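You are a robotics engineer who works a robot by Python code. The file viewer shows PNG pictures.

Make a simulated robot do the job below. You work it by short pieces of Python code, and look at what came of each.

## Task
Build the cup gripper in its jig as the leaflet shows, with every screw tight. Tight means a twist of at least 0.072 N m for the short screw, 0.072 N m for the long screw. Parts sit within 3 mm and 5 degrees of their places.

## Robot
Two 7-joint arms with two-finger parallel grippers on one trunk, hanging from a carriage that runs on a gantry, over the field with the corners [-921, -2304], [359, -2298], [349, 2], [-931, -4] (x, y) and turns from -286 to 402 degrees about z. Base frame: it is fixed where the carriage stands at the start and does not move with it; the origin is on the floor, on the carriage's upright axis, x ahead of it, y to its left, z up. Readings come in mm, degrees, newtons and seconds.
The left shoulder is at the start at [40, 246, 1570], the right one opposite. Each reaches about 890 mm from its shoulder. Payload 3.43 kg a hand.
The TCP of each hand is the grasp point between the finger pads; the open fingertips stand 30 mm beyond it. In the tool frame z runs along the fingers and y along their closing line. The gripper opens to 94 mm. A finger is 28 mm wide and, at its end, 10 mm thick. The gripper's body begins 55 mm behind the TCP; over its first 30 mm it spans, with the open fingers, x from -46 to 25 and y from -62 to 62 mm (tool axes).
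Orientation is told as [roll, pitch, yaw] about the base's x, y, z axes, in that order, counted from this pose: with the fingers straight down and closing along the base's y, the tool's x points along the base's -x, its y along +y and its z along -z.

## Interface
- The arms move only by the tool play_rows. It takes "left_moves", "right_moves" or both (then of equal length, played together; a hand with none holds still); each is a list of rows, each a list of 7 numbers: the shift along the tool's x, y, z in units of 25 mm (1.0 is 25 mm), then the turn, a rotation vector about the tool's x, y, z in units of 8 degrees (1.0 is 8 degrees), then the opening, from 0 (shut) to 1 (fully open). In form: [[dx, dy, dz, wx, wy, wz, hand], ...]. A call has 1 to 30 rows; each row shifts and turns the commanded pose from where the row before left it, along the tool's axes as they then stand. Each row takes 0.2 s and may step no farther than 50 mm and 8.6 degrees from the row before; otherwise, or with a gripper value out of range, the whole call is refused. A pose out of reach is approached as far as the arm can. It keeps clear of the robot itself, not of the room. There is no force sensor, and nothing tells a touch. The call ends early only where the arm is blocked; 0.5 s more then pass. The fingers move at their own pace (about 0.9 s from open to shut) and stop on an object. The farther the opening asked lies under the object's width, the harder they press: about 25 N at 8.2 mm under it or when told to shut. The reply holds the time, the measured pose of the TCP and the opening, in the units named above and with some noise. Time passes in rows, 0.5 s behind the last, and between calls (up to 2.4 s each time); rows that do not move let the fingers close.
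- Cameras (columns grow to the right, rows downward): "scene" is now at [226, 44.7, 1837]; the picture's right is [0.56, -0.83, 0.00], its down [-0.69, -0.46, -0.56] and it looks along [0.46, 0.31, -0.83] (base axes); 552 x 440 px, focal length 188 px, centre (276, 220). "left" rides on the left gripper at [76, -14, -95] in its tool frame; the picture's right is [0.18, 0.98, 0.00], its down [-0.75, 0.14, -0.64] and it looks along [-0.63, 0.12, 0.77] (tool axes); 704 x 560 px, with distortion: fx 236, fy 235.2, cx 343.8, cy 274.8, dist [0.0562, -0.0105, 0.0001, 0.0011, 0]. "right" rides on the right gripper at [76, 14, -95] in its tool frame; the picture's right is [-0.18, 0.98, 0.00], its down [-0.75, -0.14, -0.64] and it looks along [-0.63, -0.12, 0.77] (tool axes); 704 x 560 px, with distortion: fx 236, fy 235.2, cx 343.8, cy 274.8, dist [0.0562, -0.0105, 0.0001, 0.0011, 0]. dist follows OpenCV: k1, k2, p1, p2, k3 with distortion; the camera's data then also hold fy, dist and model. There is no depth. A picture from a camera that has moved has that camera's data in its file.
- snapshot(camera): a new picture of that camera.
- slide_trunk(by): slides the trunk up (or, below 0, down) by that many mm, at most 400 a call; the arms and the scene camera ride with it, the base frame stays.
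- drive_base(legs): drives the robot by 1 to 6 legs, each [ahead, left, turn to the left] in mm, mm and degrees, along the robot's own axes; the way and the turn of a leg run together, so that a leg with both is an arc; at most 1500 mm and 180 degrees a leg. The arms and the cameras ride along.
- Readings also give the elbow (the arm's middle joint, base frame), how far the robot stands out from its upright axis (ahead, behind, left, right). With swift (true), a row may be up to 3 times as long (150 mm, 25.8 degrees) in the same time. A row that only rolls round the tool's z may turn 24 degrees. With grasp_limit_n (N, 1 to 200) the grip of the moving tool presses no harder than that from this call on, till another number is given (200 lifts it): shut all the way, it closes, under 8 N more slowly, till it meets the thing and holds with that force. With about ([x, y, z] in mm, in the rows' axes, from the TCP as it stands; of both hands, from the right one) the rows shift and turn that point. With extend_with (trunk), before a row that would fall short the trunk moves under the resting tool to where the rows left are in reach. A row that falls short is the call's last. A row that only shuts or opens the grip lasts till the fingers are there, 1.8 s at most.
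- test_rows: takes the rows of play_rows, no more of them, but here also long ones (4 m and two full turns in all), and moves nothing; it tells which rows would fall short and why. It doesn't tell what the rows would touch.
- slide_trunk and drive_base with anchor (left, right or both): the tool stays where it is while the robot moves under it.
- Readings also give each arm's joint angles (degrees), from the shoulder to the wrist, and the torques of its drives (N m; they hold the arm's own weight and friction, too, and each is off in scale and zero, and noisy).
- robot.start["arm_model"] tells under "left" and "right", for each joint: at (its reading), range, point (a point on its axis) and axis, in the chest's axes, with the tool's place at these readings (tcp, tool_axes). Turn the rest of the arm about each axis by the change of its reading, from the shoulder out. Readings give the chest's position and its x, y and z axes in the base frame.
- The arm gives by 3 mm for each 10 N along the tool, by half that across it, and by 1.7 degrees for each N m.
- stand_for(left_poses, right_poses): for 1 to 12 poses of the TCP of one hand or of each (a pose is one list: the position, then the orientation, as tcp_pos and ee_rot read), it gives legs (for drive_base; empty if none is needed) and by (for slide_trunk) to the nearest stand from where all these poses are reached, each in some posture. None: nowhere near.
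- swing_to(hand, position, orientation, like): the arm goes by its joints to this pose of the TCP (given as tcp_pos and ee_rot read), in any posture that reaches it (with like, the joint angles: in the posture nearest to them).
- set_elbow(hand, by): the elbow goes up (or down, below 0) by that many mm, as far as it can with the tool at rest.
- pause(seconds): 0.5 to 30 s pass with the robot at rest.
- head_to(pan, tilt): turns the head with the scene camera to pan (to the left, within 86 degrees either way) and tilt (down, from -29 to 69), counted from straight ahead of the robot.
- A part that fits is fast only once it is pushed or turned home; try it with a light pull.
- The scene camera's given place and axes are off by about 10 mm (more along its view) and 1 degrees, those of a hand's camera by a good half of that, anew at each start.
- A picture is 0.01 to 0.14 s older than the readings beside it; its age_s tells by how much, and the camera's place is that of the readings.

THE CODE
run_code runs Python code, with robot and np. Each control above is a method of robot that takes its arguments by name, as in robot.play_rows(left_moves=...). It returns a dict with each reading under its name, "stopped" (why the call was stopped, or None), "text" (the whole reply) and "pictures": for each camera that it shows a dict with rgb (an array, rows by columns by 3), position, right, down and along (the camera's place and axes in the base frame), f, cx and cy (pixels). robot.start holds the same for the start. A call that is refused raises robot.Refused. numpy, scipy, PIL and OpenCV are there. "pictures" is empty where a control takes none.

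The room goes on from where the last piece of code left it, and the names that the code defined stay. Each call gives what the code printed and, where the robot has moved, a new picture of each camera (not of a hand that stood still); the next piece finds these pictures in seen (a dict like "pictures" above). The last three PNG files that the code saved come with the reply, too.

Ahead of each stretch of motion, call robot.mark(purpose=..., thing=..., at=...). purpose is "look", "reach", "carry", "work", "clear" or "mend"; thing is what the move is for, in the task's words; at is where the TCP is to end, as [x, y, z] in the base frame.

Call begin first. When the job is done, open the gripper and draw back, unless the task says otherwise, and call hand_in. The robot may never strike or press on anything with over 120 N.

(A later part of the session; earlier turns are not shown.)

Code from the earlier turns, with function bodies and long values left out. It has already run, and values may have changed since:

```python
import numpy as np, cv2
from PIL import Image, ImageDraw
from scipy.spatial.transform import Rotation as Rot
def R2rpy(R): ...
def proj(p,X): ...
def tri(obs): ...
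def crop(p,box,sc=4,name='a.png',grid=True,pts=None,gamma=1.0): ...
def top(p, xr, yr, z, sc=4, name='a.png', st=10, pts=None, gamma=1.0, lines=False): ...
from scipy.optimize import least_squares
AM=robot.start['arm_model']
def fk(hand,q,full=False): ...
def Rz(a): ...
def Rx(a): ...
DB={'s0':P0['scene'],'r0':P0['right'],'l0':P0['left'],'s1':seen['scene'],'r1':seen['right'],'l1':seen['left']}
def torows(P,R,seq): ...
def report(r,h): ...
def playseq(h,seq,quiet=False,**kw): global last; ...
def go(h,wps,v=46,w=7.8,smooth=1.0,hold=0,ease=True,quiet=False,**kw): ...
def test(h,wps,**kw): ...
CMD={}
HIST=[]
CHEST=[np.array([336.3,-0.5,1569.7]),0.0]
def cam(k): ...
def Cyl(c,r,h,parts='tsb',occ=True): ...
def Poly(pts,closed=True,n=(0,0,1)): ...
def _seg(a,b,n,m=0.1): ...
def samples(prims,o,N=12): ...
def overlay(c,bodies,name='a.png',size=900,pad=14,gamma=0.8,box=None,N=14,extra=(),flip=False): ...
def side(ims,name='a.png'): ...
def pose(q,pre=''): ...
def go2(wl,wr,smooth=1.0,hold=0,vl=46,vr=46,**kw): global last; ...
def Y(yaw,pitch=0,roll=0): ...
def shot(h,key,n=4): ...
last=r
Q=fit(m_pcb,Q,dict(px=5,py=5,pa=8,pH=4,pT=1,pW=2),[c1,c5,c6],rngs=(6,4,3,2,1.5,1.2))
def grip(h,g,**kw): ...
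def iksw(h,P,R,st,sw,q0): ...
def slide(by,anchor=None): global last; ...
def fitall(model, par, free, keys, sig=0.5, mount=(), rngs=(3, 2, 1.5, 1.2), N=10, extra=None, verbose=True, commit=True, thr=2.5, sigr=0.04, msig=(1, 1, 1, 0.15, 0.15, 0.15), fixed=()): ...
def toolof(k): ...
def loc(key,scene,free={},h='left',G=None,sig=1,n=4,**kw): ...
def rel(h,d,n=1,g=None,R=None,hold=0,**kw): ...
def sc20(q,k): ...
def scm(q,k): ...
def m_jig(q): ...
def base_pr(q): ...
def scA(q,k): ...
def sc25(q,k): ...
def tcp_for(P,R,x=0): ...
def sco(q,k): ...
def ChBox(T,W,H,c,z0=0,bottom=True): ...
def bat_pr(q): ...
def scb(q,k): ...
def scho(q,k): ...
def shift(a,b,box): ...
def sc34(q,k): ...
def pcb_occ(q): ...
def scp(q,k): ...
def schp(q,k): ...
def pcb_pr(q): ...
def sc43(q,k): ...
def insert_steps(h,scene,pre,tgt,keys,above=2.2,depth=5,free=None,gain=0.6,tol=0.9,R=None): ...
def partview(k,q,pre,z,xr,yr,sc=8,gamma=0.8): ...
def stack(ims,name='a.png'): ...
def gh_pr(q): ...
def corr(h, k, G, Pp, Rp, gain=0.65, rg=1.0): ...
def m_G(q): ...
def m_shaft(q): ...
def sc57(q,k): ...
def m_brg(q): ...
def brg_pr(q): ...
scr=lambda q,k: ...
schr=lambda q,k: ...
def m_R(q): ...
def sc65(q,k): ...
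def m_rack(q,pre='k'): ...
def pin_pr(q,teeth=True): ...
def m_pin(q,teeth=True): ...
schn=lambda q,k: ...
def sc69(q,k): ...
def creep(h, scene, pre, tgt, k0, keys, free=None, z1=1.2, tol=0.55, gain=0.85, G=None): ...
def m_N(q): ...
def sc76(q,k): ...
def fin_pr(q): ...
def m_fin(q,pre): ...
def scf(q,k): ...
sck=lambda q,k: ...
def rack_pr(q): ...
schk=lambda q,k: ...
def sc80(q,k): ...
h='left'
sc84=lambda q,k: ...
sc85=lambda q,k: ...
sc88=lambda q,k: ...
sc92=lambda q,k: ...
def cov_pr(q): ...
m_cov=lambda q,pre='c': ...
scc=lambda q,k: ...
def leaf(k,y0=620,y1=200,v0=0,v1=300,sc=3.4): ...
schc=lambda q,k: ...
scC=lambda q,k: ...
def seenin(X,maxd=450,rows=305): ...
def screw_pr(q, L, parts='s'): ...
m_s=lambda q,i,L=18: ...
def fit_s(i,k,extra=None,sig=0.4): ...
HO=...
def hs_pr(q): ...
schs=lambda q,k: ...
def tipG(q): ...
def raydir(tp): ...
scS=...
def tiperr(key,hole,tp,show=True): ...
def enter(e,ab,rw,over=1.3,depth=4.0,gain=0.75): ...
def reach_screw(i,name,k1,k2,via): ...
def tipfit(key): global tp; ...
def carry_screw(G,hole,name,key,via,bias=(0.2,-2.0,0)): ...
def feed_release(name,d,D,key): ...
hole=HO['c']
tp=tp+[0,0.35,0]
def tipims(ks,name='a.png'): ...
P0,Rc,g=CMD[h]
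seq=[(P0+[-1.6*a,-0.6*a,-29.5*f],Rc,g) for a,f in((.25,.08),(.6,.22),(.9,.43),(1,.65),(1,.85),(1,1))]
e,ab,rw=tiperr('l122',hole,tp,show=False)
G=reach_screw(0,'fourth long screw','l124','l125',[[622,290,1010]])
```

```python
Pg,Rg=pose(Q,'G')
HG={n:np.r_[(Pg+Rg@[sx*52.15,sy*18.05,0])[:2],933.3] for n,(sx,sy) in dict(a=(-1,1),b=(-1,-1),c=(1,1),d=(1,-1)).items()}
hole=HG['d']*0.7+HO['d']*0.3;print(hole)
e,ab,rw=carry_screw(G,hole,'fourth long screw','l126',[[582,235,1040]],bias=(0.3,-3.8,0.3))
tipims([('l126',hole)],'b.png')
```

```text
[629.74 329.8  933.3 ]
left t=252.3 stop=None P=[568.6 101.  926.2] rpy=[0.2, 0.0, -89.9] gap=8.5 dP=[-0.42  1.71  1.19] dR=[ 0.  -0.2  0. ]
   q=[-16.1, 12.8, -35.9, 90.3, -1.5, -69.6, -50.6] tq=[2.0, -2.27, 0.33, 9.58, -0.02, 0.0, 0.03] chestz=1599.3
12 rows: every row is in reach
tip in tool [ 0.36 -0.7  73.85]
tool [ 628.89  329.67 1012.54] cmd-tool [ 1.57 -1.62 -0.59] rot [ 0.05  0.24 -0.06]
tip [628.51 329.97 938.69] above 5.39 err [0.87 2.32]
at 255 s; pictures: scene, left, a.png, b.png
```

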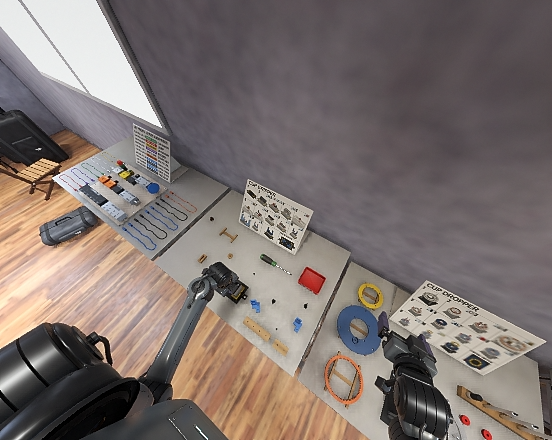

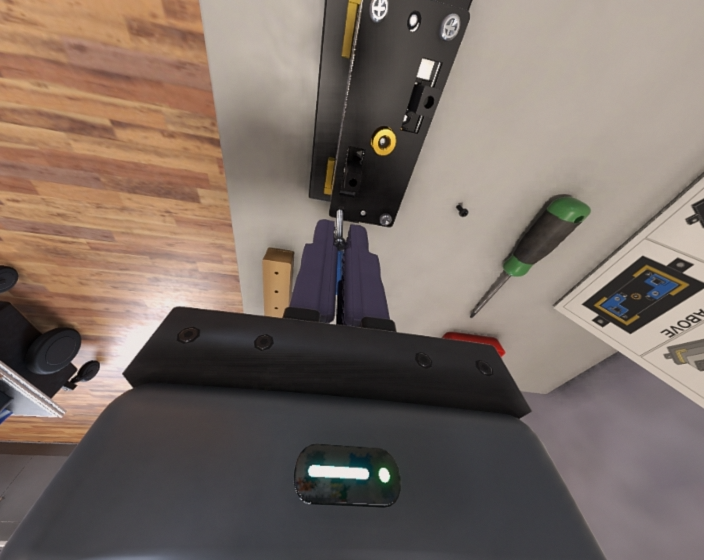

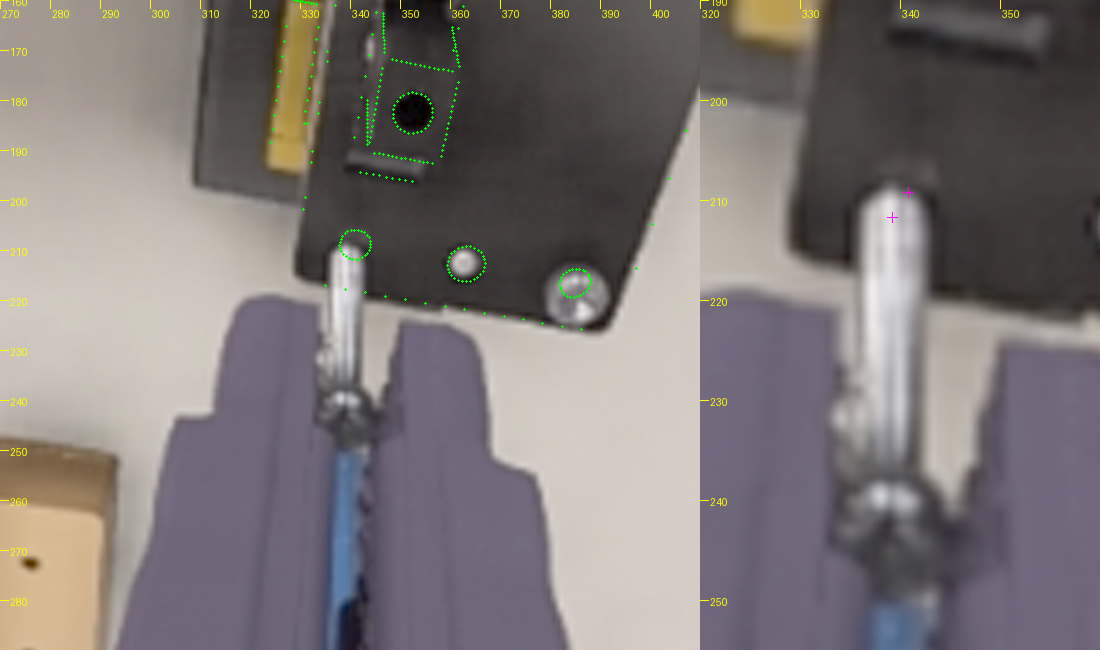

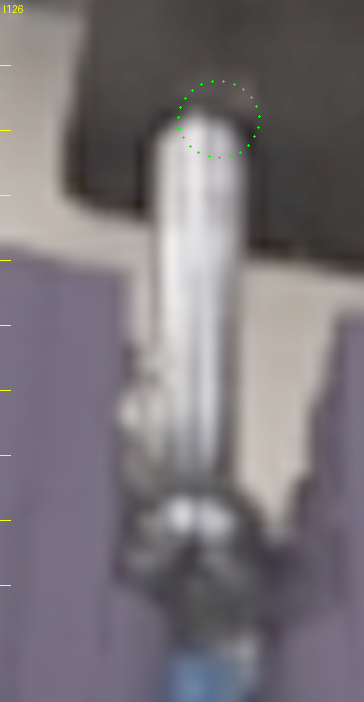

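```python
P0,Rc,g=CMD[h]
seq=[(P0+d,Rc,g) for d in([0.7,-0.1,-2],[0.8,-0.1,-5],[0.8,-0.1,-8])]
playseq(h,seq+[seq[-1]]*2,quiet=True)
e,ab,rw=tiperr('l127',hole,tp,show=False)
Pt,Rt=toolof('l127');eh=(hole-(Pt+Rt@tp))[:2];print(eh)
tipims([('l126',hole),('l127',hole)],'b.png')
```

```text
tool [ 630.11  329.76 1004.3 ] cmd-tool [ 1.15 -1.81 -0.35] rot [ 0.03  0.13 -0.02]
tip [629.57 330.07 930.45] above -2.85 err [ 0.35 -1.58]
[ 0.17 -0.27]
at 256 s; pictures: scene, left, b.png
```

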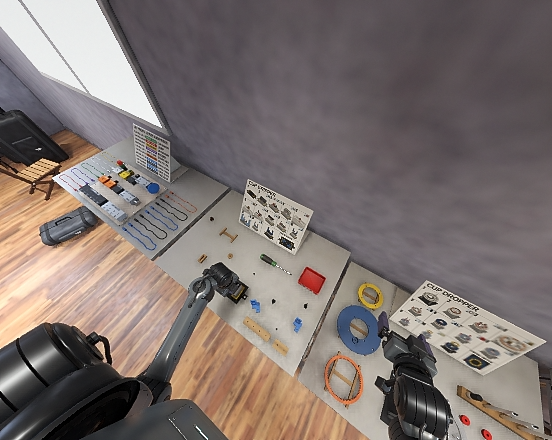

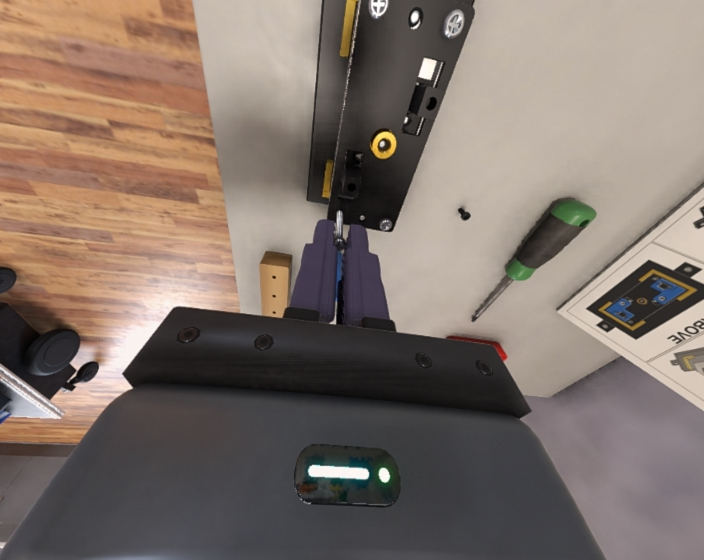

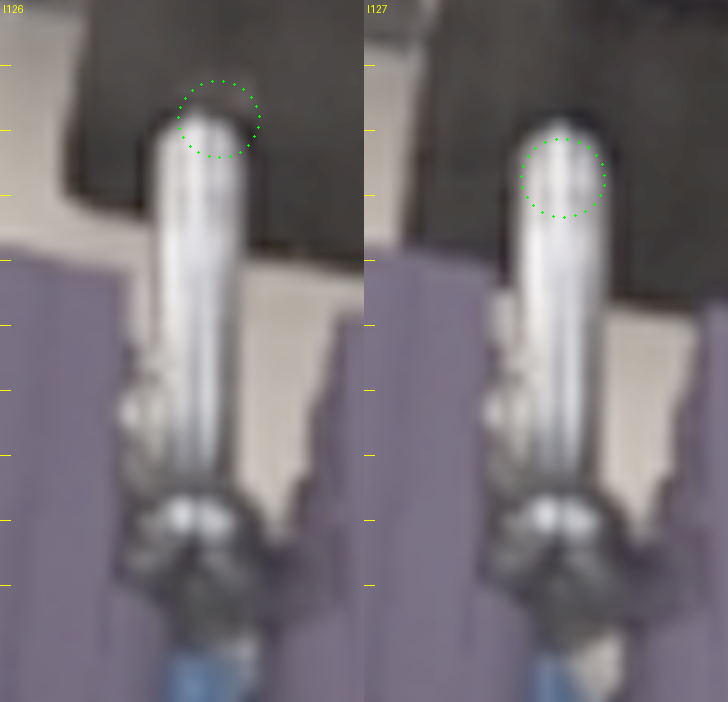

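```python
P0,Rc,g=CMD[h]
seq=[(P0+d,Rc,g) for d in([0.05,-0.15,-1.2],[0.05,-0.15,-2.8],[0.05,-0.15,-4.8])]
playseq(h,seq+[seq[-1]]*2,quiet=True)
e,ab,rw=tiperr('l128',hole,tp,show=False)
assert ab<-6.6
feed_release('fourth long screw',(0,0),29.5,'l129')
```

```text
tool [630.86 329.43 999.29] cmd-tool [ 0.44 -1.63 -0.14] rot [ 0.05  0.11 -0.11]
tip [630.31 329.72 925.44] above -7.86 err [-0.05 -3.53]
left t=258.9 stop=None P=[629.6 331.3 969.5] rpy=[0.2, 0.0, -89.9] gap=8.5 dP=[-1.71  3.5  -0.15] dR=[ 0.  -0.2  0. ]
   q=[-18.5, -0.9, 17.5, 95.7, -21.5, -76.7, -85.7] tq=[3.11, 2.72, 1.13, 10.46, -0.08, 0.09, 0.02] chestz=1599.3
tool [630.34 329.62 969.89] cmd-tool [ 0.97 -1.82 -0.24] rot [ 0.03  0.23 -0.02]
at 260 s; pictures: scene, left, b.png
```

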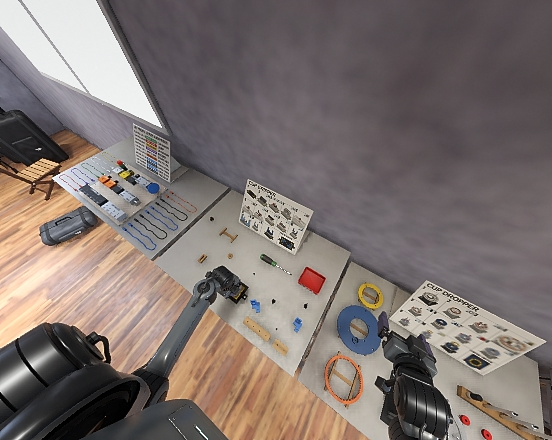

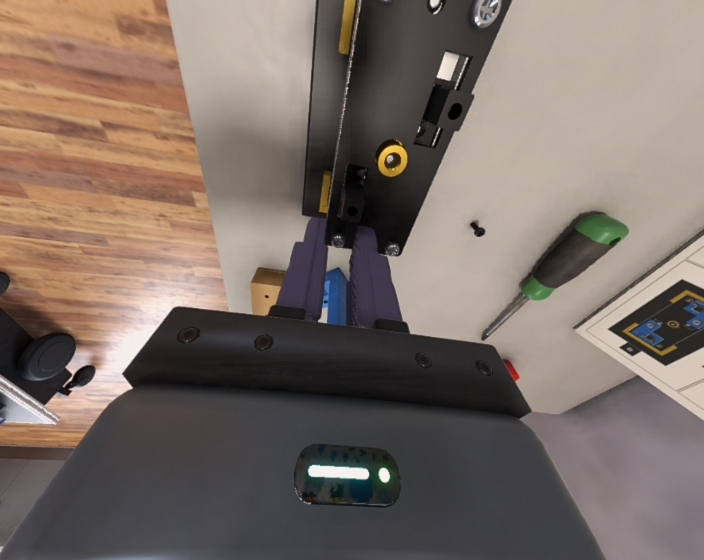

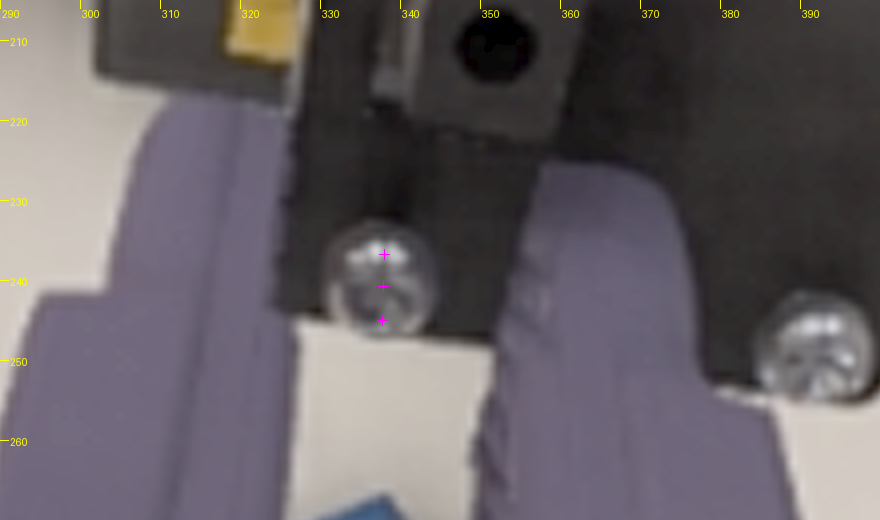

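```python
print(seenin([878,300,863],420));print(seenin([878,150,855],400))
stack([top(cam(k),(845,915),(135,365),862,5,None,gamma=0.7) for k in('l129','l116','l103')],'a.png')
```

```text
[('l19', [525, 304], 349), ('l25', [253, 248], 391), ('l26', [249, 254], 387), ('l27', [249, 258], 385), ('l28', [245, 272], 377), ('l29', [254, 244], 412), ('l30', [217, 245], 233), ('l31', [204, 266], 217), ('l32', [205, 267], 217), ('l33', [206, 267], 217), ('l43', [535, 276], 345), ('l44', [544, 284], 337), ('l45', [547, 288], 335), ('l47', [528, 269], 353), ('l51', [504, 283], 372), ('l52', [510, 287], 366), ('l53', [520, 301], 353), ('l57', [507, 286], 369), ('l62', [513, 288], 363), ('l63', [517, 294], 358), ('l64', [523, 299], 353), ('l65', [507, 281], 372), ('l69', [527, 269], 364), ('l70', [530, 274], 358), ('l71', [533, 275], 358), ('l72', [532, 276], 358), ('l73', [535, 280], 354), ('l74', [544, 287], 345), ('l75', [542, 287], 345), ('l76', [523, 266], 368), ('l77', [646, 170], 252), ('l78', [689, 188], 237), ('l79', [615, 164], 267), ('l80', [533, 271], 371), ('l81', [536, 277], 364), ('l82', [542, 281], 360), ('l83', [544, 284], 357), ('l84', [532, 273], 371), ('l96', [510, 286], 367), ('l97', [516, 294], 358), ('l98', [519, 298], 354), ('l99', [523, 303], 350), ('l100', [505, 282], 371), ('l104', [466, 302], 395), ('l105', [467, 301], 396), ('l106', [470, 304], 387), ('l111', [490, 304], 416), ('l116', [512, 240], 351), ('l117', [519, 242], 342), ('l118', [515, 243], 341), ('l119', [518, 242], 342), ('l120', [516, 242], 343), ('l121', [519, 244], 340), ('l122', [538, 258], 320), ('l123', [538, 258], 321), ('l126', [543, 242], 375), ('l127', [547, 246], 369), ('l128', [549, 248], 365), ('l129', [568, 263], 348)]
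[('l30', [33, 231], 333), ('l85', [587, 77], 268), ('l87', [557, 79], 294), ('l101', [609, 297], 397), ('l109', [651, 277], 385), ('l110', [672, 288], 375), ('l114', [693, 247], 378)]
at 260 s; pictures: a.png
```

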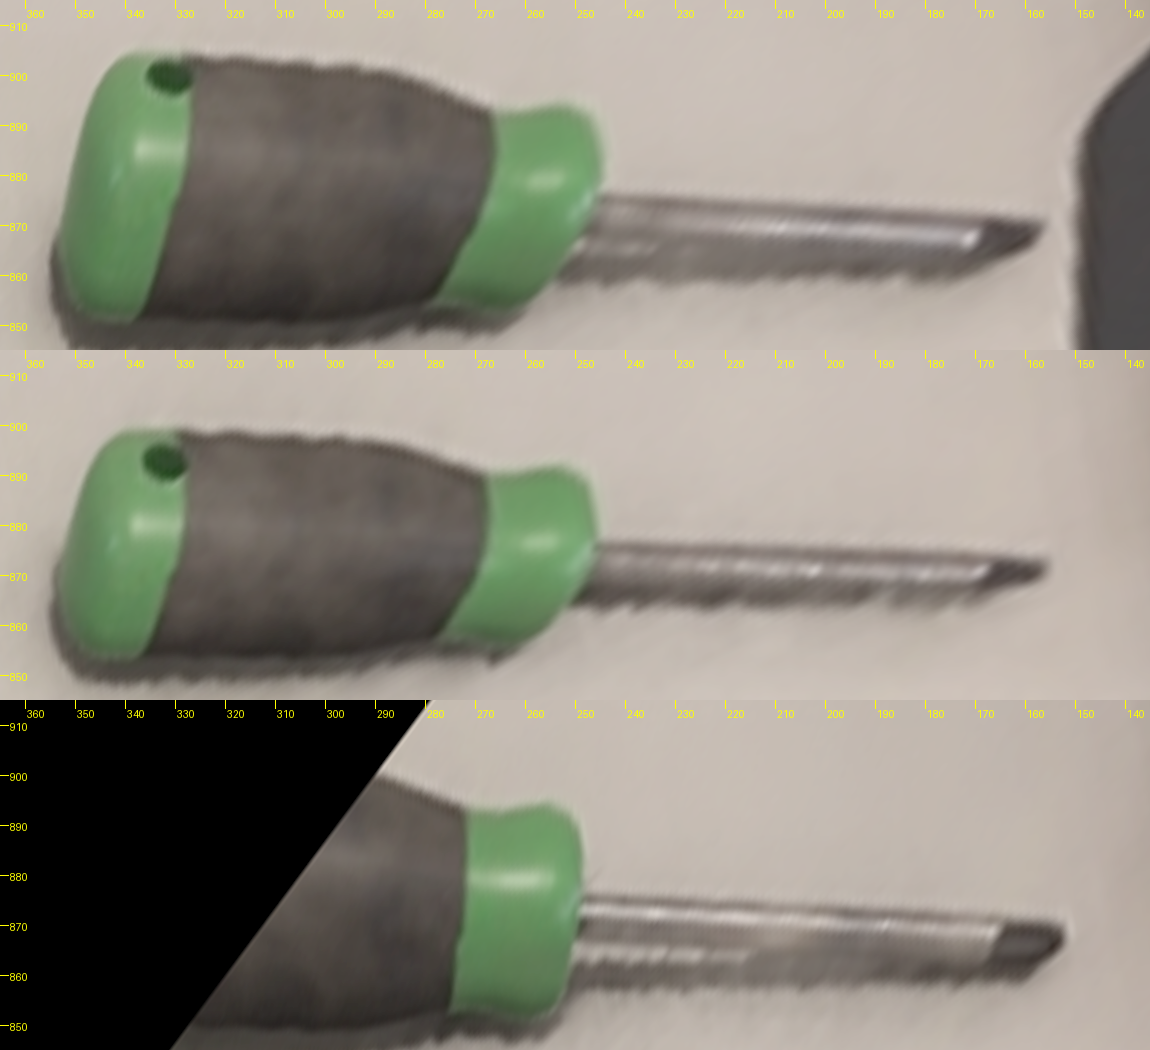

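```python
_samples0=samples
def Rev(prof,n=3): return dict(t='rev',prof=np.array(prof,float),n=n)   # (z,r) list
def samples(prims,o,N=12):
    X,T,V=_samples0([p for p in prims if p['t']!='rev'],o,N);X=[X];T=[T];V=[V]
    for p in prims:
        if p['t']!='rev': continue
        D=np.hypot(o[0],o[1]);a0=np.arctan2(o[1],o[0]);pf=p['prof']
        for (z0,r0),(z1,r1) in zip(pf[:-1],pf[1:]):
            s=(r1-r0)/(z1-z0);c=(r0+s*(o[2]-z0))/max(D,1e-6);da=np.arccos(np.clip(c,-1,1));n=p['n']
            for sg in(-1,1):
                e=np.array([np.cos(a0+sg*da),np.sin(a0+sg*da),0]);x,t=_seg(r0*e+[0,0,z0],r1*e+[0,0,z1],n,0.5/n)
                X.append(x);T.append(t);V.append(np.full(n,abs(c)<0.95))
    return np.vstack(X),np.vstack(T),np.concatenate(V).astype(bool)
# driver frame: origin at the tip, z toward the butt
DZ=[103,108,113,120,130,140,150,165,180,188,194,198]
Q.update({f'dr{i}':r for i,r in enumerate([10.5,11.8,11.3,11.3,12.8,14,14.5,15,15,14.3,12,8])});Q.update(dS=100.,dL=200.,dsr=2.9,dg0=120.,dg1=183.,dtr=0.8,dtl=5.)
def drv_pr(q,handle=True):
    pr=[Rev([(0.3,q['dtr']),(q['dtl'],q['dsr'])],4),Rev([(q['dtl']+2,q['dsr']),(q['dS']-4,q['dsr'])],24),Poly([(-0.4,0,0),(0.4,0,0)],False,None),Poly([(0,-0.4,0),(0,0.4,0)],False,None)][:2]
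    if handle:
        rr=[q[f'dr{i}'] for i in range(len(DZ))]
        pr+=[Rev(list(zip(DZ,rr))+[(q['dL'],3.0)],3)]
        pr+=[Cyl((0,0,q['dg0']-1),np.interp(q['dg0'],DZ,rr),1,'f',False),Cyl((0,0,q['dg1']-1),np.interp(q['dg1'],DZ,rr),1,'f',False)]
    return pr
side([crop(DB['l85'],(570,40,630,95),9,None),crop(DB['l110'],(655,250,704,300),9,None),crop(DB['l30'],(20,205,80,260),9,None)],'a.png')
side([crop(DB['l129'],(470,300,530,350),9,None),crop(DB['l103'],(545,240,605,290),9,None),crop(DB['l30'],(150,190,290,290),4,None)],'b.png')
```

```text
at 260 s; pictures: a.png, b.png
```

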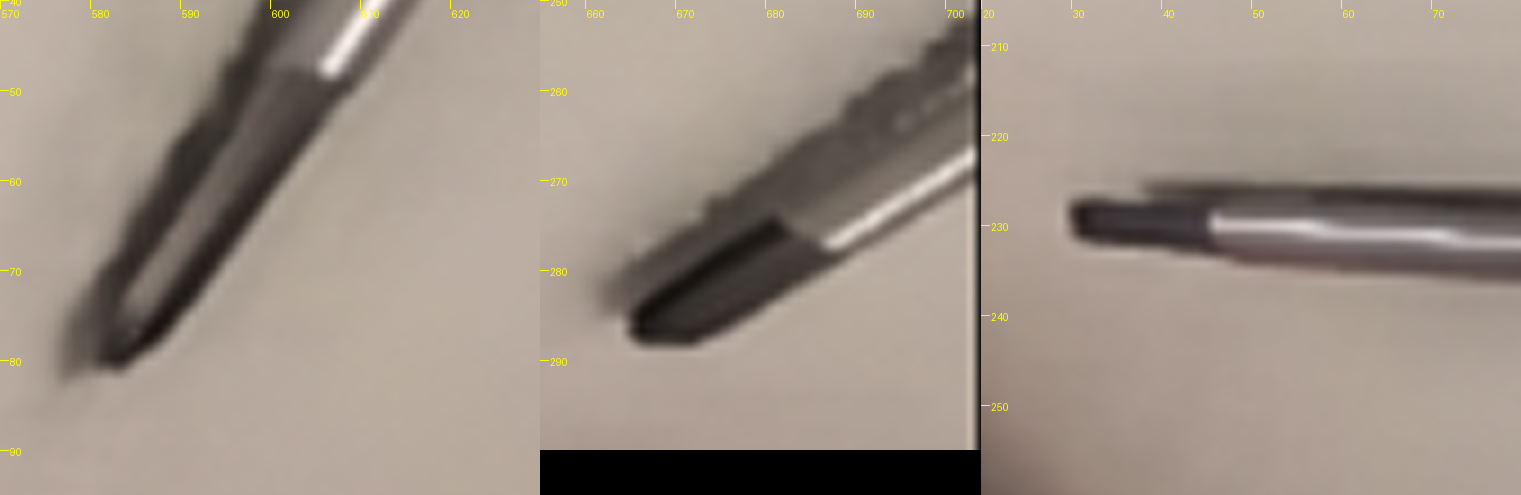

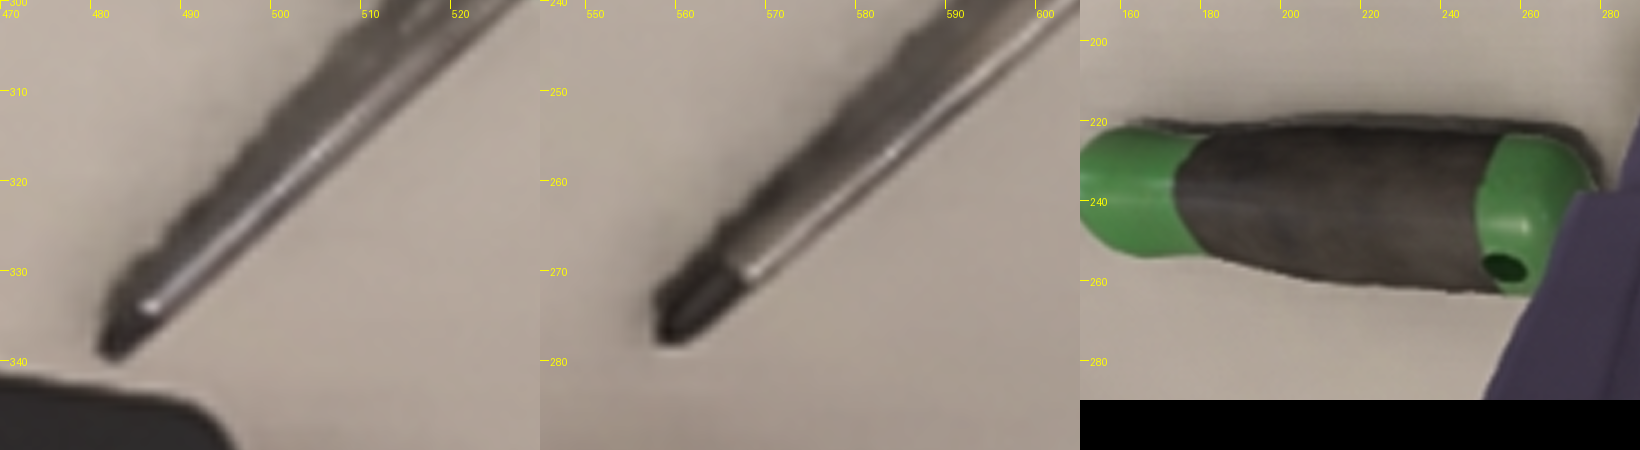

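```python
tipw,e=tri([(cam('l85'),np.array((582,80.))),(cam('l110'),np.array((665.6,287.))),(cam('l30'),np.array((30.3,229.4))),(cam('l129'),np.array((482,339.3))),(cam('l103'),np.array((558.8,277.6)))]);print(tipw,e)
Q.update(dx=tipw[0],dy=tipw[1],dz=tipw[2],dyaw=0.,dpit=3.7)
def dpose(q,pre='d'):
    return np.array([q[pre+'x'],q[pre+'y'],q[pre+'z']]),Rz(q[pre+'yaw'])@Rx(-90+q[pre+'pit'])
scd=lambda q,k:[(drv_pr(q),*dpose(q))]
ks=['l30','l77','l79','l103','l116','l129','l85','l92','l93']
free={'dx':.3,'dy':.3,'dz':.3,'dyaw':2,'dpit':1,'dL':3,'dg0':4,'dg1':4,'dsr':.2};free.update({f'dr{i}':1.5 for i in range(len(DZ))})
q=fitall(scd,Q,free,ks,commit=False,rngs=(5,4,3,2,1.5),sig=0.4)
side([overlay(cam(k),scd(q,k),None,size=520,gamma=0.7) for k in('l30','l77','l116')],'a.png')
```

```text
[877.27 148.11 853.42] [array([-0.4,  0.8]), array([1.8, 0.8]), array([ 1. , -0.5]), array([-0.5, -0.2]), array([ 0. , -0.1])]
dx=877.50(0.17) dy=148.47(0.21) dz=853.95(0.20) dyaw=1.48(0.04) dpit=3.00(0.06) dL=204.35(0.39) dg0=125.45(0.22) dg1=187.00(0.23) dsr=2.43(0.03) dr0=11.49(0.17) dr1=13.22(0.11) dr2=12.72(0.10) dr3=11.89(0.10) dr4=13.28(0.10) dr5=15.44(0.09) dr6=16.48(0.08) dr7=16.63(0.08) dr8=16.73(0.08) dr9=16.78(0.07) dr10=16.53(0.09) dr11=14.96(0.20)
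   l30 [ 0.4  -0.12  0.11  0.   -0.   -0.01] n 128 med 0.35
   l77 [ 0.04 -0.13 -0.09 -0.    0.    0.01] n 94 med 0.21
   l79 [-0.32 -0.21 -0.26  0.02  0.01 -0.01] n 134 med 0.19
   l103 [-0.27 -0.22 -0.16 -0.    0.02 -0.01] n 99 med 0.31
   l116 [-0.37 -0.28 -0.42 -0.    0.02 -0.01] n 148 med 0.19
   l129 [-0.47 -0.25 -0.09  0.    0.01 -0.02] n 146 med 0.34
   l85 [ 0.29  0.34  0.3   0.02 -0.01 -0.  ] n 27 med 0.64
   l92 [-0.18 -0.06 -0.16 -0.    0.01 -0.  ] n 21 med 0.34
   l93 [ 0.48  0.29 -0.18  0.01 -0.01  0.01] n 15 med 0.09
at 260 s; pictures: a.png
```

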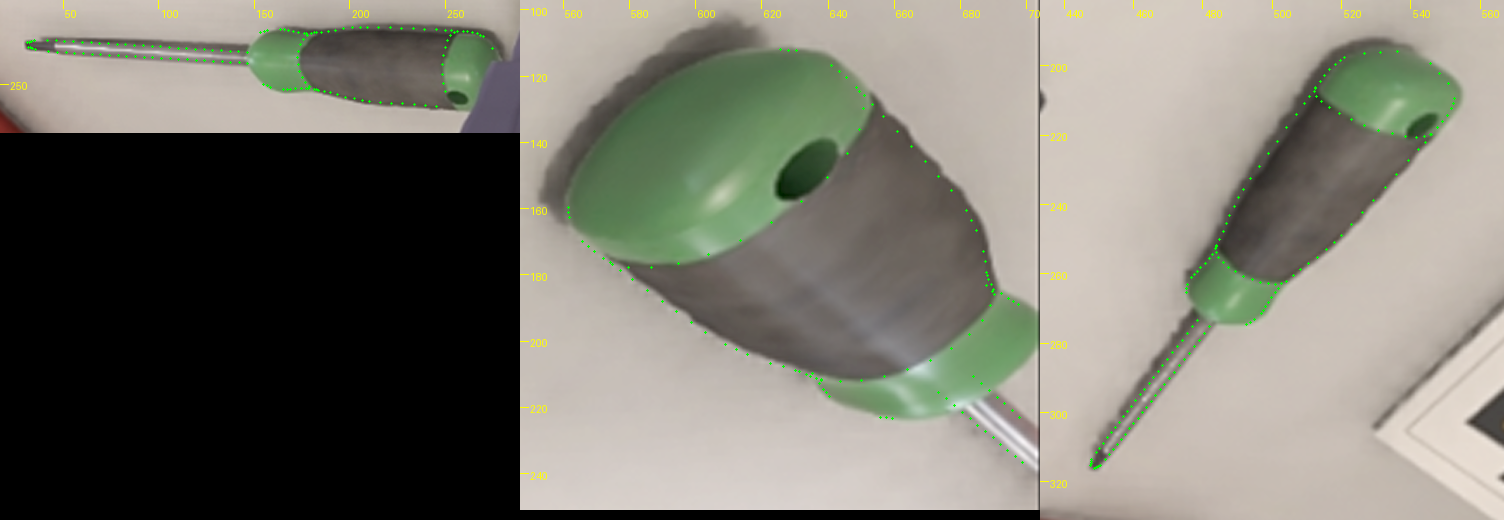

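```python
Q.update({k_:q[k_] for k_ in free})
print(AM['right']['at'],last['right_joint angles'],last['left_joint angles'])
def margin(hn,qq):
    lo,hi=np.array(AM[hn]['range']).T;return np.min(np.minimum(qq-lo,hi-qq)[[0,1,2,3,4,5,6]])
def best_ik(hn,P,R,st):
    out=[]
    for sw in range(-80,81,10):
        for q0 in([-10,10,0,90,0,-80,0],):
            qq,e=iksw(hn,P,R,st,sw,np.array(q0,float))
            if e<0.5: out.append((margin(hn,qq),sw,qq))
    return max(out,key=lambda t:t[0]) if out else (-1,0,np.zeros(7))
for H in(35,45,55):
    for cz in(1620,):
        st=(336.4,-0.4,cz,H);print('H',H,cz)
        for nm,hn,P,R in[('scr a','left',[665.6,434,1125],Y(H)),('scr d','left',[629.7,330,1125],Y(H)),('scr b','left',[629.7,434,1125],Y(H)),
              ('drv','right',[874,285,882],Y(90)),('postB','right',[663,406,1000],Y(90)),('postB-','right',[663,406,1000],Y(-90)),('postB0','right',[663,406,985],Y(0)),('short1','right',[768,319,892],Y(H)),('padtop','right',[648,432,1045],Y(90)),('finB','right',[680,0,940],Y(H))]:
            m,sw,qq=best_ik(hn,P,R,st);print('  ',nm,round(m),sw,qq.round())
```

```text
[12.74, -7.81, -45.86, 93.38, 12.18, -108.19, 34.67] [-16.7, 23.2, -13.5, 133.5, 8.6, -64.9, 18.8] [-18.5, -0.9, 17.5, 95.7, -21.6, -76.7, -85.8]
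H 35 1620
   scr a 18 0 [ 16.  -3.  -9.  81.   0. -97.   9.]
   scr d 15 0 [   4.   -1.  -20.   96.    0. -100.   20.]
   scr b 16 0 [ 10.  -1.  -7.  88.   0. -99.   7.]
   drv -1 0 [0. 0. 0. 0. 0. 0. 0.]
   postB -1 0 [0. 0. 0. 0. 0. 0. 0.]
   postB- -1 0 [0. 0. 0. 0. 0. 0. 0.]
   postB0 -1 0 [0. 0. 0. 0. 0. 0. 0.]
   short1 -1 0 [0. 0. 0. 0. 0. 0. 0.]
   padtop -1 0 [0. 0. 0. 0. 0. 0. 0.]
   finB 46 -40 [ -7.  23. -29.  85. -36. -62.  66.]
H 45 1620
   scr a 16 -10 [ 26.  -7. -11.  65. -38. -93.  51.]
   scr d 17 0 [ 10.  -5. -28.  87.   0. -98.  29.]
   scr b 18 0 [ 17.  -5. -16.  78.   0. -96.  17.]
   drv -1 0 [0. 0. 0. 0. 0. 0. 0.]
   postB -1 0 [0. 0. 0. 0. 0. 0. 0.]
   postB- -1 0 [0. 0. 0. 0. 0. 0. 0.]
   postB0 -1 0 [0. 0. 0. 0. 0. 0. 0.]
   short1 -1 0 [0. 0. 0. 0. 0. 0. 0.]
   padtop -1 0 [0. 0. 0. 0. 0. 0. 0.]
   finB 49 -50 [-17.  26. -22.  90. -34. -60.  60.]
H 55 1620
   scr a 14 30 [ 51.  -9. -42.  32. -68. -61. 101.]
   scr d 12 0 [ 15. -11. -35.  78.   0. -96.  37.]
   scr b 12 -10 [ 26. -11. -19.  64. -31. -92.  52.]
   drv -1 0 [0. 0. 0. 0. 0. 0. 0.]
   postB 17 -30 [ 41.  -6. -43.  26. -42. -54.  39.]
   postB- 6 10 [ 28. -17. -14.  38.  20. -68. 147.]
   postB0 15 -20 [ 38.  -8. -35.  25. -29. -58. 113.]
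   short1 -1 0 [0. 0. 0. 0. 0. 0. 0.]
   padtop 15 -20 [ 40.  -8. -35.  34. -43. -66.  37.]
   finB 48 -80 [-18.  39. -32.  94. -34. -51.  73.]
at 260 s; pictures: none, as the robot has not moved
```

```python
import time
t0=time.time()
def best_ik(hn,P,R,st,sws=range(-90,61,15)):
    out=[]
    for sw in sws:
        qq,e=iksw(hn,P,R,st,sw*(1 if hn=='right' else -1),np.array([10,10,0,70,0,-70,0.]))
        if e<0.5: out.append((margin(hn,qq),sw,qq))
    return max(out,key=lambda t:t[0]) if out else (-1,0,np.zeros(7))
for H in(45,55):
    for cz in(1540,1460):
        st=(336.4,-0.4,cz,H);print('H',H,cz)
        for nm,hn,P,R in[('scr a','left',[665.6,434,1125],Y(H)),('scr d','left',[629.7,330,1125],Y(H)),
              ('drv','right',[874,285,882],Y(90)),('postB','right',[663,406,1000],Y(90)),('postB0','right',[663,406,985],Y(0)),('short1','right',[768,319,892],Y(H)),('padtop','right',[648,432,1045],Y(90))]:
            m,sw,qq=best_ik(hn,P,R,st);print('  ',nm,round(m),sw,qq.round())
print(time.time()-t0)
```

```text
H 45 1540
   scr a 9 0 [  24.   -8.  -17.   81.    0. -106.   19.]
   scr d 4 0 [  12.   -6.  -28.   97.    0. -111.   29.]
   drv -1 0 [0. 0. 0. 0. 0. 0. 0.]
   postB 10 -15 [ 40. -13. -34.  36. -44. -72.  32.]
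   postB0 9 -15 [ 40. -14. -35.  34. -39. -70. 117.]
   short1 17 -15 [ 36.  -6. -27.  25. -22. -59.  44.]
   padtop 6 -15 [ 46. -17. -34.  33. -53. -73.  41.]
H 45 1460
   scr a -1 0 [0. 0. 0. 0. 0. 0. 0.]
   scr d -1 0 [0. 0. 0. 0. 0. 0. 0.]
   drv 26 -15 [ 37.   3. -16.  38. -36. -69.   0.]
   postB 7 0 [ 27. -16. -28.  64.  -0. -95. -13.]
   postB0 7 15 [ 30. -16. -23.  59. -29. -92. 102.]
   short1 24 -30 [ 39.   2. -37.  43. -60. -62.  86.]
   padtop 3 0 [ 32. -20. -29.  63.  -0. -99. -11.]
H 55 1540
   scr a 8 0 [  30.  -15.  -24.   69.    0. -102.   28.]
   scr d 7 0 [  16.  -12.  -35.   88.    0. -108.   37.]
   drv 29 -15 [ 32.   7.  -8.  31. -22. -60. -13.]
   postB 20 -15 [ 34.  -3. -27.  50. -59. -75.  47.]
   postB0 21 -30 [ 41.  -1. -41.  43. -63. -62. 149.]
   short1 33 -45 [ 37.  10. -46.  37. -50. -46.  77.]
   padtop 12 15 [ 27. -11. -19.  62. -24. -91.  11.]
H 55 1460
   scr a 2 0 [  33.  -16.  -23.   76.    0. -113.   28.]
   scr d -1 0 [0. 0. 0. 0. 0. 0. 0.]
   drv 34 -15 [ 27.  11.  -4.  53. -47. -74.  10.]
   postB 14 0 [ 22.  -9. -22.  76.  -0. -99. -11.]
   postB0 14 0 [ 21.  -9. -22.  74.  -0. -97.  79.]
   short1 25 -15 [ 24.   7. -14.  60. -59. -76.  68.]
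   padtop 11 0 [  26.  -12.  -23.   75.   -0. -104.   -9.]
78.63141131401062
at 260 s; pictures: none, as the robot has not moved
```

```python
def equiv(P,R,H,cz):
    c=np.array([336.4,-0.4,0]);P=Rz(CHEST[1]-H)@(np.array(P,float)-c)+c;P[2]+=last['chest position'][2]-cz;return P,Rz(CHEST[1]-H)@R
def testseq(hn,poses):
    seq=[(P,R,30) for P,R in poses];r=robot.test_rows(**{hn+'_moves':torows(CMD[hn][0],CMD[hn][1],seq)});return r['text']
for H,cz in((52,1600),(55,1560),(58,1600)):
    for nm in 'ac':
        P=np.r_[HG[nm][:2],1127]
        ps=[(CMD['left'][0]+[0,0,120],Y(-60)),equiv(P,Y(H),H,cz),equiv(P,Y(H+60),H,cz),equiv(P,Y(H+120),H,cz)]+[equiv(P,Y(H+120-45*i),H,cz) for i in range(1,8)]
        print(H,cz,nm,testseq('left',ps))
```

```text
52 1600 a every row is in reach
52 1600 c left hand would fall short: row 3, 4, 5, 6 (row 3: joint 5, 7 at its end (1 is at the shoulder); short by 1.0 mm and 32.0 degrees; another posture of the arm reaches the last pose; with extend_with the robot looks for a place from which the rows are in reach)
55 1560 a left hand would fall short: row 3, 4 (row 3: joint 5, 7 at its end (1 is at the shoulder); short by 1.0 mm and 18.0 degrees; another posture of the arm reaches the last pose; with extend_with the robot looks for a place from which the rows are in reach)
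55 1560 c left hand would fall short: row 3, 4, 5, 6, 7 (row 3: joint 5, 7 at its end (1 is at the shoulder); short by 2.0 mm and 41.0 degrees; another posture of the arm reaches the last pose; with extend_with the robot looks for a place from which the rows are in reach)
58 1600 a every row is in reach
58 1600 c left hand would fall short: row 3, 4, 5, 6 (row 3: joint 5, 7 at its end (1 is at the shoulder); short by 3.0 mm and 23.0 degrees; another posture of the arm reaches the last pose; with extend_with the robot looks for a place from which the rows are in reach)
at 260 s; pictures: scene
```

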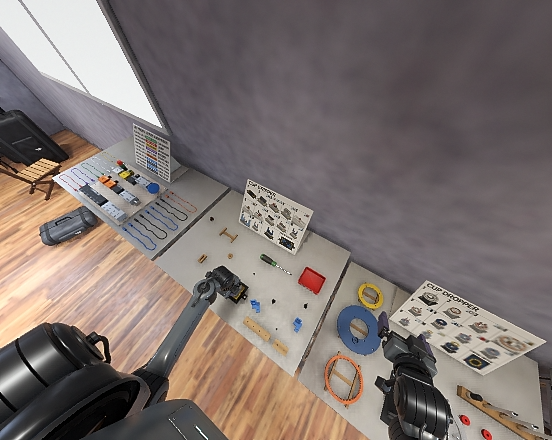

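```python
t0=time.time()
def qik(hn,P,R,st,q0=(10,10,0,70,0,-70,0)):
    # max-margin ik
    x,y,z,hd=st;C=Rz(hd);Pl=C.T@(np.array(P,float)-[x,y,z]);Rl=C.T@R;lo,hi=np.array(AM[hn]['range']).T
    def f(q):
        p,r=fk(hn,q);m=np.minimum(q-lo,hi-q)
        return np.r_[p-Pl,Rot.from_matrix(r@Rl.T).as_rotvec()*200,0.03*np.maximum(0,40-m)**1.3]
    s=least_squares(f,np.clip(np.array(q0,float),lo+2.1,hi-2.1),bounds=(lo+1,hi-1),max_nfev=60);return s.x,np.linalg.norm(s.fun[:6])
H=55
for cz in(1560,):
  st=(336.4,-0.4,cz,H)
  for xy,tz in(((570,470),900),((600,400),980),((650,380),1030),((720,420),900),((700,330),900)):
    for yw in(70,90,110):
        Rr=Y(yw,-90);Pr=np.r_[xy,tz+143]-Rr@[0,0,21];qr,er=qik('right',Pr,Rr,st,(0,10,0,90,0,0,0))
        ql,el=qik('left',np.r_[xy,tz+193],Y(yw-90),st)
        print(xy,tz,yw,'R',qr.round(),round(margin('right',qr)),round(er,1),'L',ql.round(),round(margin('left',ql)),round(el,1))
print(time.time()-t0)
```

```text
(570, 470) 900 70 R [ 11.  -7. -63.  46.  50.  16.  29.] 16 0.1 L [  21.   -5.  -26.   78.   26. -100.  -75.] 15 0.1
(570, 470) 900 90 R [ 20.   7. -78.  55.  40.  15.  40.] 30 0.0 L [  21.   -5.  -26.   78.   26. -100.  -55.] 15 0.1
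(570, 470) 900 110 R [ 25.  13. -75.  55.  19.  31.  39.] 36 0.0 L [  21.   -5.  -26.   78.   26. -100.  -35.] 15 0.1
(600, 400) 980 70 R [  1.  12. -61.  87.  47.   4.  14.] 35 0.0 L [  22.   -5.  -36.   90.   23. -113.  -61.] 2 0.1
(600, 400) 980 90 R [ -4.  17. -42.  92.   9.  11.  11.] 40 0.0 L [  22.   -5.  -36.   90.   23. -113.  -41.] 2 0.1
(600, 400) 980 110 R [  0.  18. -30.  87. -24.  17.   9.] 41 0.0 L [  22.   -5.  -36.   90.   23. -113.  -21.] 2 0.1
(650, 380) 1030 70 R [ -6.  17. -48. 102.  35.   0.   8.] 40 0.0 L [  25.  -15.  -29.   87.    1. -114.  -43.] 1 8.4
(650, 380) 1030 90 R [-11.  17. -26. 103.  -6.   5.  10.] 40 0.0 L [  25.  -15.  -29.   87.    1. -114.  -23.] 1 8.4
(650, 380) 1030 110 R [ -0.  26. -27.  96. -24.  16.  19.] 48 0.0 L [  25.  -15.  -29.   87.    1. -114.   -3.] 1 8.4
(720, 420) 900 70 R [ 14.  13. -63.  60.  45.  12.  38.] 36 0.0 L [ 47. -18. -24.  33. -39. -80.  -7.] 5 0.1
(720, 420) 900 90 R [  9.  17. -40.  64.   5.  29.  21.] 40 0.0 L [ 47. -18. -24.  33. -39. -80.  13.] 5 0.1
(720, 420) 900 110 R [ 21.  20. -42.  50. -22.  43.  14.] 43 0.0 L [ 47. -18. -24.  33. -39. -80.  33.] 5 0.1
(700, 330) 900 70 R [ -7.  17. -43.  78.  33.  21.  21.] 40 0.0 L [ 26. -19. -32.  63. -15. -94. -24.] 4 0.1
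(700, 330) 900 90 R [ -9.  17. -22.  78. -12.  29.   7.] 40 0.0 L [ 26. -19. -32.  63. -15. -94.  -4.] 4 0.1
(700, 330) 900 110 R [  4.  27. -31.  68. -27.  39.   9.] 50 0.0 L [ 26. -19. -32.  63. -15. -94.  16.] 4 0.1
5.327421188354492
at 260 s; pictures: none, as the robot has not moved
```

```python
robot.mark(purpose='clear',thing='fourth long screw',at=[640,320,1110])
go(h,[(CMD[h][0]+[0,0,30],None,18,25),([660,300,1120],Y(-70),50)],quiet=True)
robot.mark(purpose='reach',thing='screwdriver',at=[874,291,883])
r=robot.drive_base(legs=[[0,0,55]]);last=r
print(r['text'])
```

```text
time_s: 263.9
left_tcp_pos: [272.7, 439.1, 1120.7]
left_ee_rot: [-0.1, -0.3, -15.0]
left_finger_gap: 50.3
left_joint angles: [-14.8, -9.4, 18.3, 118.9, -17.5, -102.6, -73.2]
left_joint torques: [4.12, 0.73, -0.91, 10.44, -0.03, -0.1, 0.07]
left_elbow: [161.9, 99.0, 1266.8]
right_tcp_pos: [783.7, 230.3, 1263.7]
right_ee_rot: [-0.1, -49.7, 55.1]
right_finger_gap: 94.1
right_joint angles: [-16.6, 23.3, -13.6, 133.5, 8.8, -65.0, 18.7]
right_joint torques: [4.85, 4.18, 2.95, 7.0, 0.28, 0.61, -0.07]
right_elbow: [630.2, -229.9, 1289.7]
trunk travel left (down, up): [-752.0, 29.0]
robot x, y, heading: [338.7, 2.0, 54.8]
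stands out: [476.0, 100.0, 398.0, 445.0]
chest position: [336.6, 0.2, 1599.3]
chest axes: [[0.5708, 0.8211, 0.0], [-0.8211, 0.5708, 0.0001], [0.0001, -0.0001, 1.0]]
head pan, tilt: [34.1, 55.9]
at 264 s; pictures: scene, right, left
```

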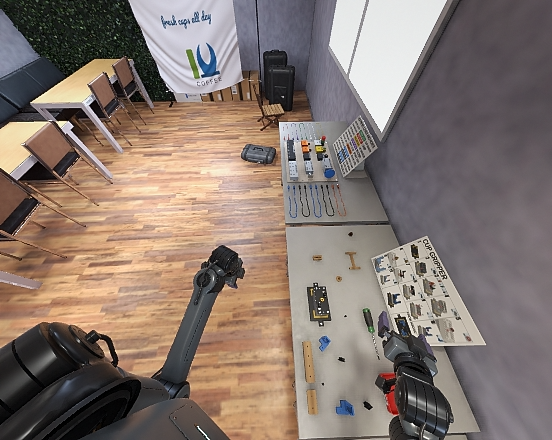

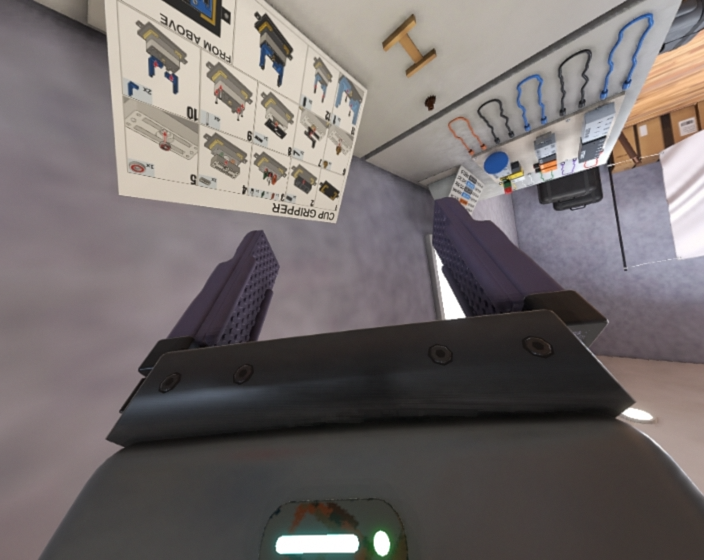

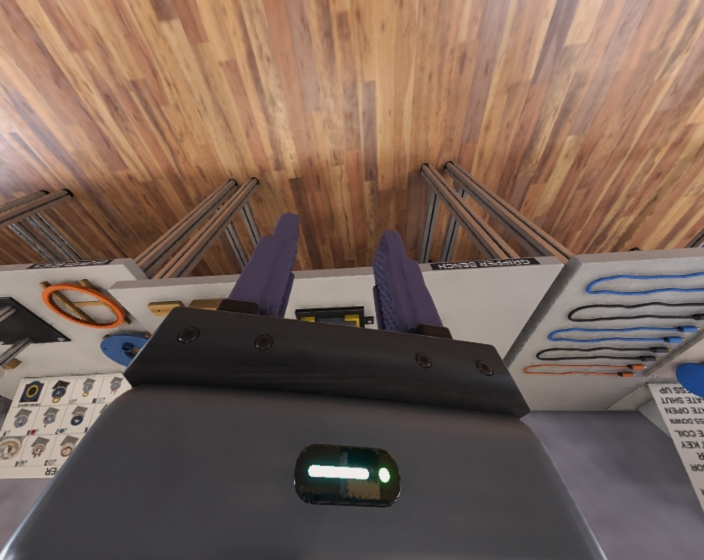

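```python
ax=[np.degrees(np.arctan2(x[3]['chest axes'][0][1],x[3]['chest axes'][0][0])) for x in HIST[-30:]];print(np.mean(ax),np.std(ax),np.mean([x[3]['chest position'] for x in HIST[-30:]],0),CHEST)
rs=[robot.snapshot(camera='left') for i in range(8)]
print(list(rs[0].keys()))
H0=np.mean(ax)
if 'chest axes' in rs[0]:
    print([r_['chest position'] for r_ in rs])
H=55.19
old=CHEST[0].copy();CHEST[1]=H-H0
for hn in CMD:
    CMD[hn][0]=Rz(H-H0)@(CMD[hn][0]-old)+old;CMD[hn][1]=Rz(H-H0)@CMD[hn][1]
    report(last,hn)
```

```text
0.0 0.0 [ 336.61    0.24 1599.44] [array([ 336.5,   -0.5, 1598.9]), 0.0]
['stopped', 'text', 'taken', 'pictures']
left t=263.9 stop=None P=[ 272.7  439.1 1120.7] rpy=[-0.1, -0.3, -15.0] gap=50.3 dP=[-1.75  2.45  0.7 ] dR=[-0.17 -0.26 -0.19]
   q=[-14.8, -9.4, 18.3, 118.9, -17.5, -102.6, -73.2] tq=[4.12, 0.73, -0.91, 10.44, -0.03, -0.1, 0.07] chestz=1599.3
right t=263.9 stop=None P=[ 783.7  230.3 1263.7] rpy=[-0.1, -49.7, 55.1] gap=94.1 dP=[ 1.49  0.53 -1.08] dR=[-0.28  0.12 -0.17]
   q=[-16.6, 23.3, -13.6, 133.5, 8.8, -65.0, 18.7] tq=[4.85, 4.18, 2.95, 7.0, 0.28, 0.61, -0.07] chestz=1599.3
at 264 s; pictures: none, as the robot has not moved
```

```python
slide(-55)
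Pd,Rd=dpose(Q);axd=Rd[:,2]
zt=-np.array([0,0,1.])+axd*axd[2];zt/=np.linalg.norm(zt);Rr=np.array([-axd,np.cross(zt,-axd),zt]).T
Pr=Pd+axd*143-Rr@[0,0,21.0];print(Pr,R2rpy(Rr))
wr=[([835,265,1080],Y(78,-15),70),(Pr-zt*70,Rr,52)]
HOV=np.array([575,470,900.])
wl=[(HOV+[0,0,193+75],Y(0),50)]
test('right',wr+[(Pr,Rr,52)]);test('left',wl+[(HOV+[0,0,193],Y(0),50)])
```

```text
left t=265.1 stop=None P=[ 273.8  440.1 1066.7] rpy=[-0.2, -0.2, -15.0] gap=50.3 dP=[-0.65  3.45  1.7 ] dR=[-0.24 -0.14 -0.19]
   q=[-14.7, -9.4, 18.3, 118.9, -17.5, -102.7, -73.1] tq=[3.97, 0.75, -0.7, 10.21, -0.1, 0.12, 0.06] chestz=1544.2
right t=265.1 stop=None P=[ 783.2  229.2 1209.2] rpy=[0.1, -49.7, 54.8] gap=94.1 dP=[ 0.99 -0.57 -0.58] dR=[-0.21  0.22 -0.31]
   q=[-16.5, 23.3, -13.4, 133.6, 8.3, -65.1, 19.1] tq=[5.12, 5.24, 2.36, 6.76, 0.4, 0.64, -0.11] chestz=1544.2
[-697.0, 84.0] [337.1, 0.1, 1544.2] []
[873.85 290.13 882.41] [ 0.   -3.   91.48]
11 rows: every row is in reach
10 rows: every row is in reach
at 265 s; pictures: scene, right, left
```

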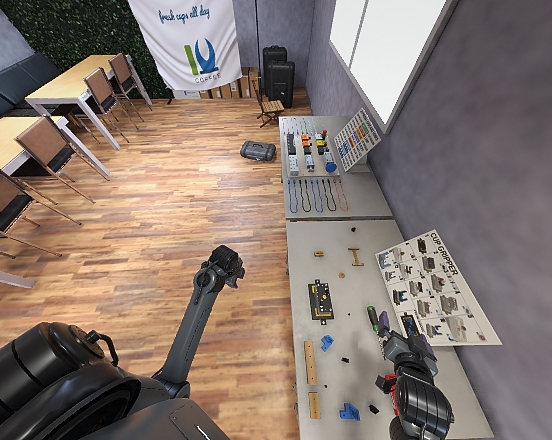

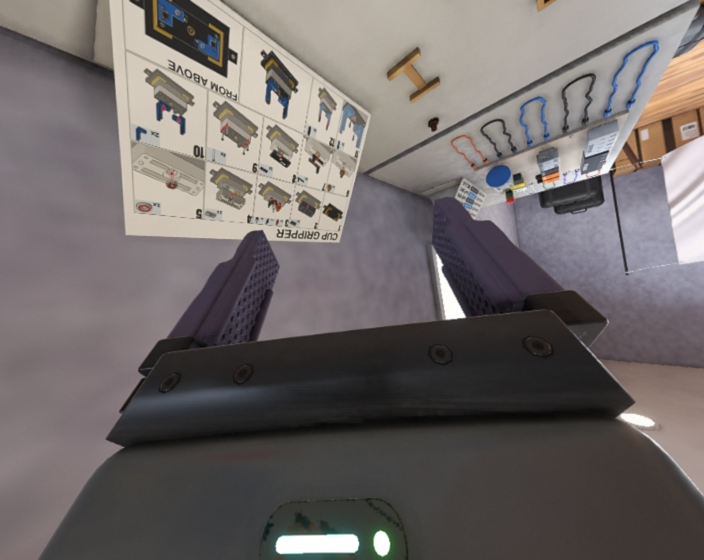

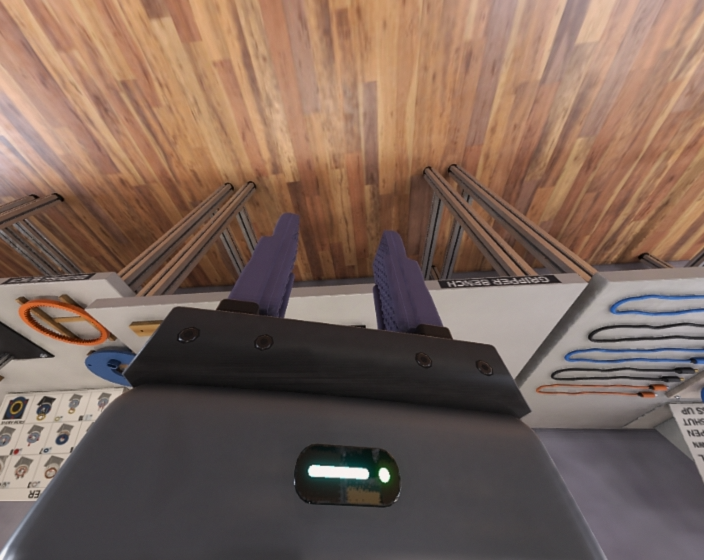

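```python
go2(wl,wr,hold=3)
shot('right','r3');shot('left','l130')
sc_r3=lambda q,k:scd(q,k)+m_jig(q)+m_N(q)+m_cov(q,'C')+m_rack(q,'K')+m_rack(q,'K2')
overlay(cam('r3'),sc_r3(Q,'r3'),'a.png',size=1400,box=(200,20,704,330),gamma=0.7)
overlay(cam('l130'),sc_r3(Q,'l130'),'b.png',size=900,gamma=0.7)
```

```text
left t=269.3 stop=None P=[ 574.2  472.6 1170.8] rpy=[-0.1, -0.1, -0.2] gap=50.3 dP=[-0.8  2.6  2.8] dR=[-0.1 -0.1 -0.2]
   q=[24.6, -4.4, -24.7, 88.5, 16.4, -113.5, -46.1] tq=[14.4, -6.4, 1.22, 10.23, -0.07, -0.03, 0.01] chestz=1544.7
right t=269.3 stop=None P=[871.3 284.9 951.6] rpy=[0.2, -2.8, 91.2] gap=52.2 dP=[-2.64 -1.56 -0.72] dR=[-0.21  0.19 -0.27]
   q=[23.0, 8.8, -0.7, 55.0, -37.2, -72.8, -2.7] tq=[18.15, 3.7, 1.16, 6.32, 0.04, 0.0, -0.09] chestz=1544.7
at 269 s; pictures: scene, right, left, a.png, b.png
```

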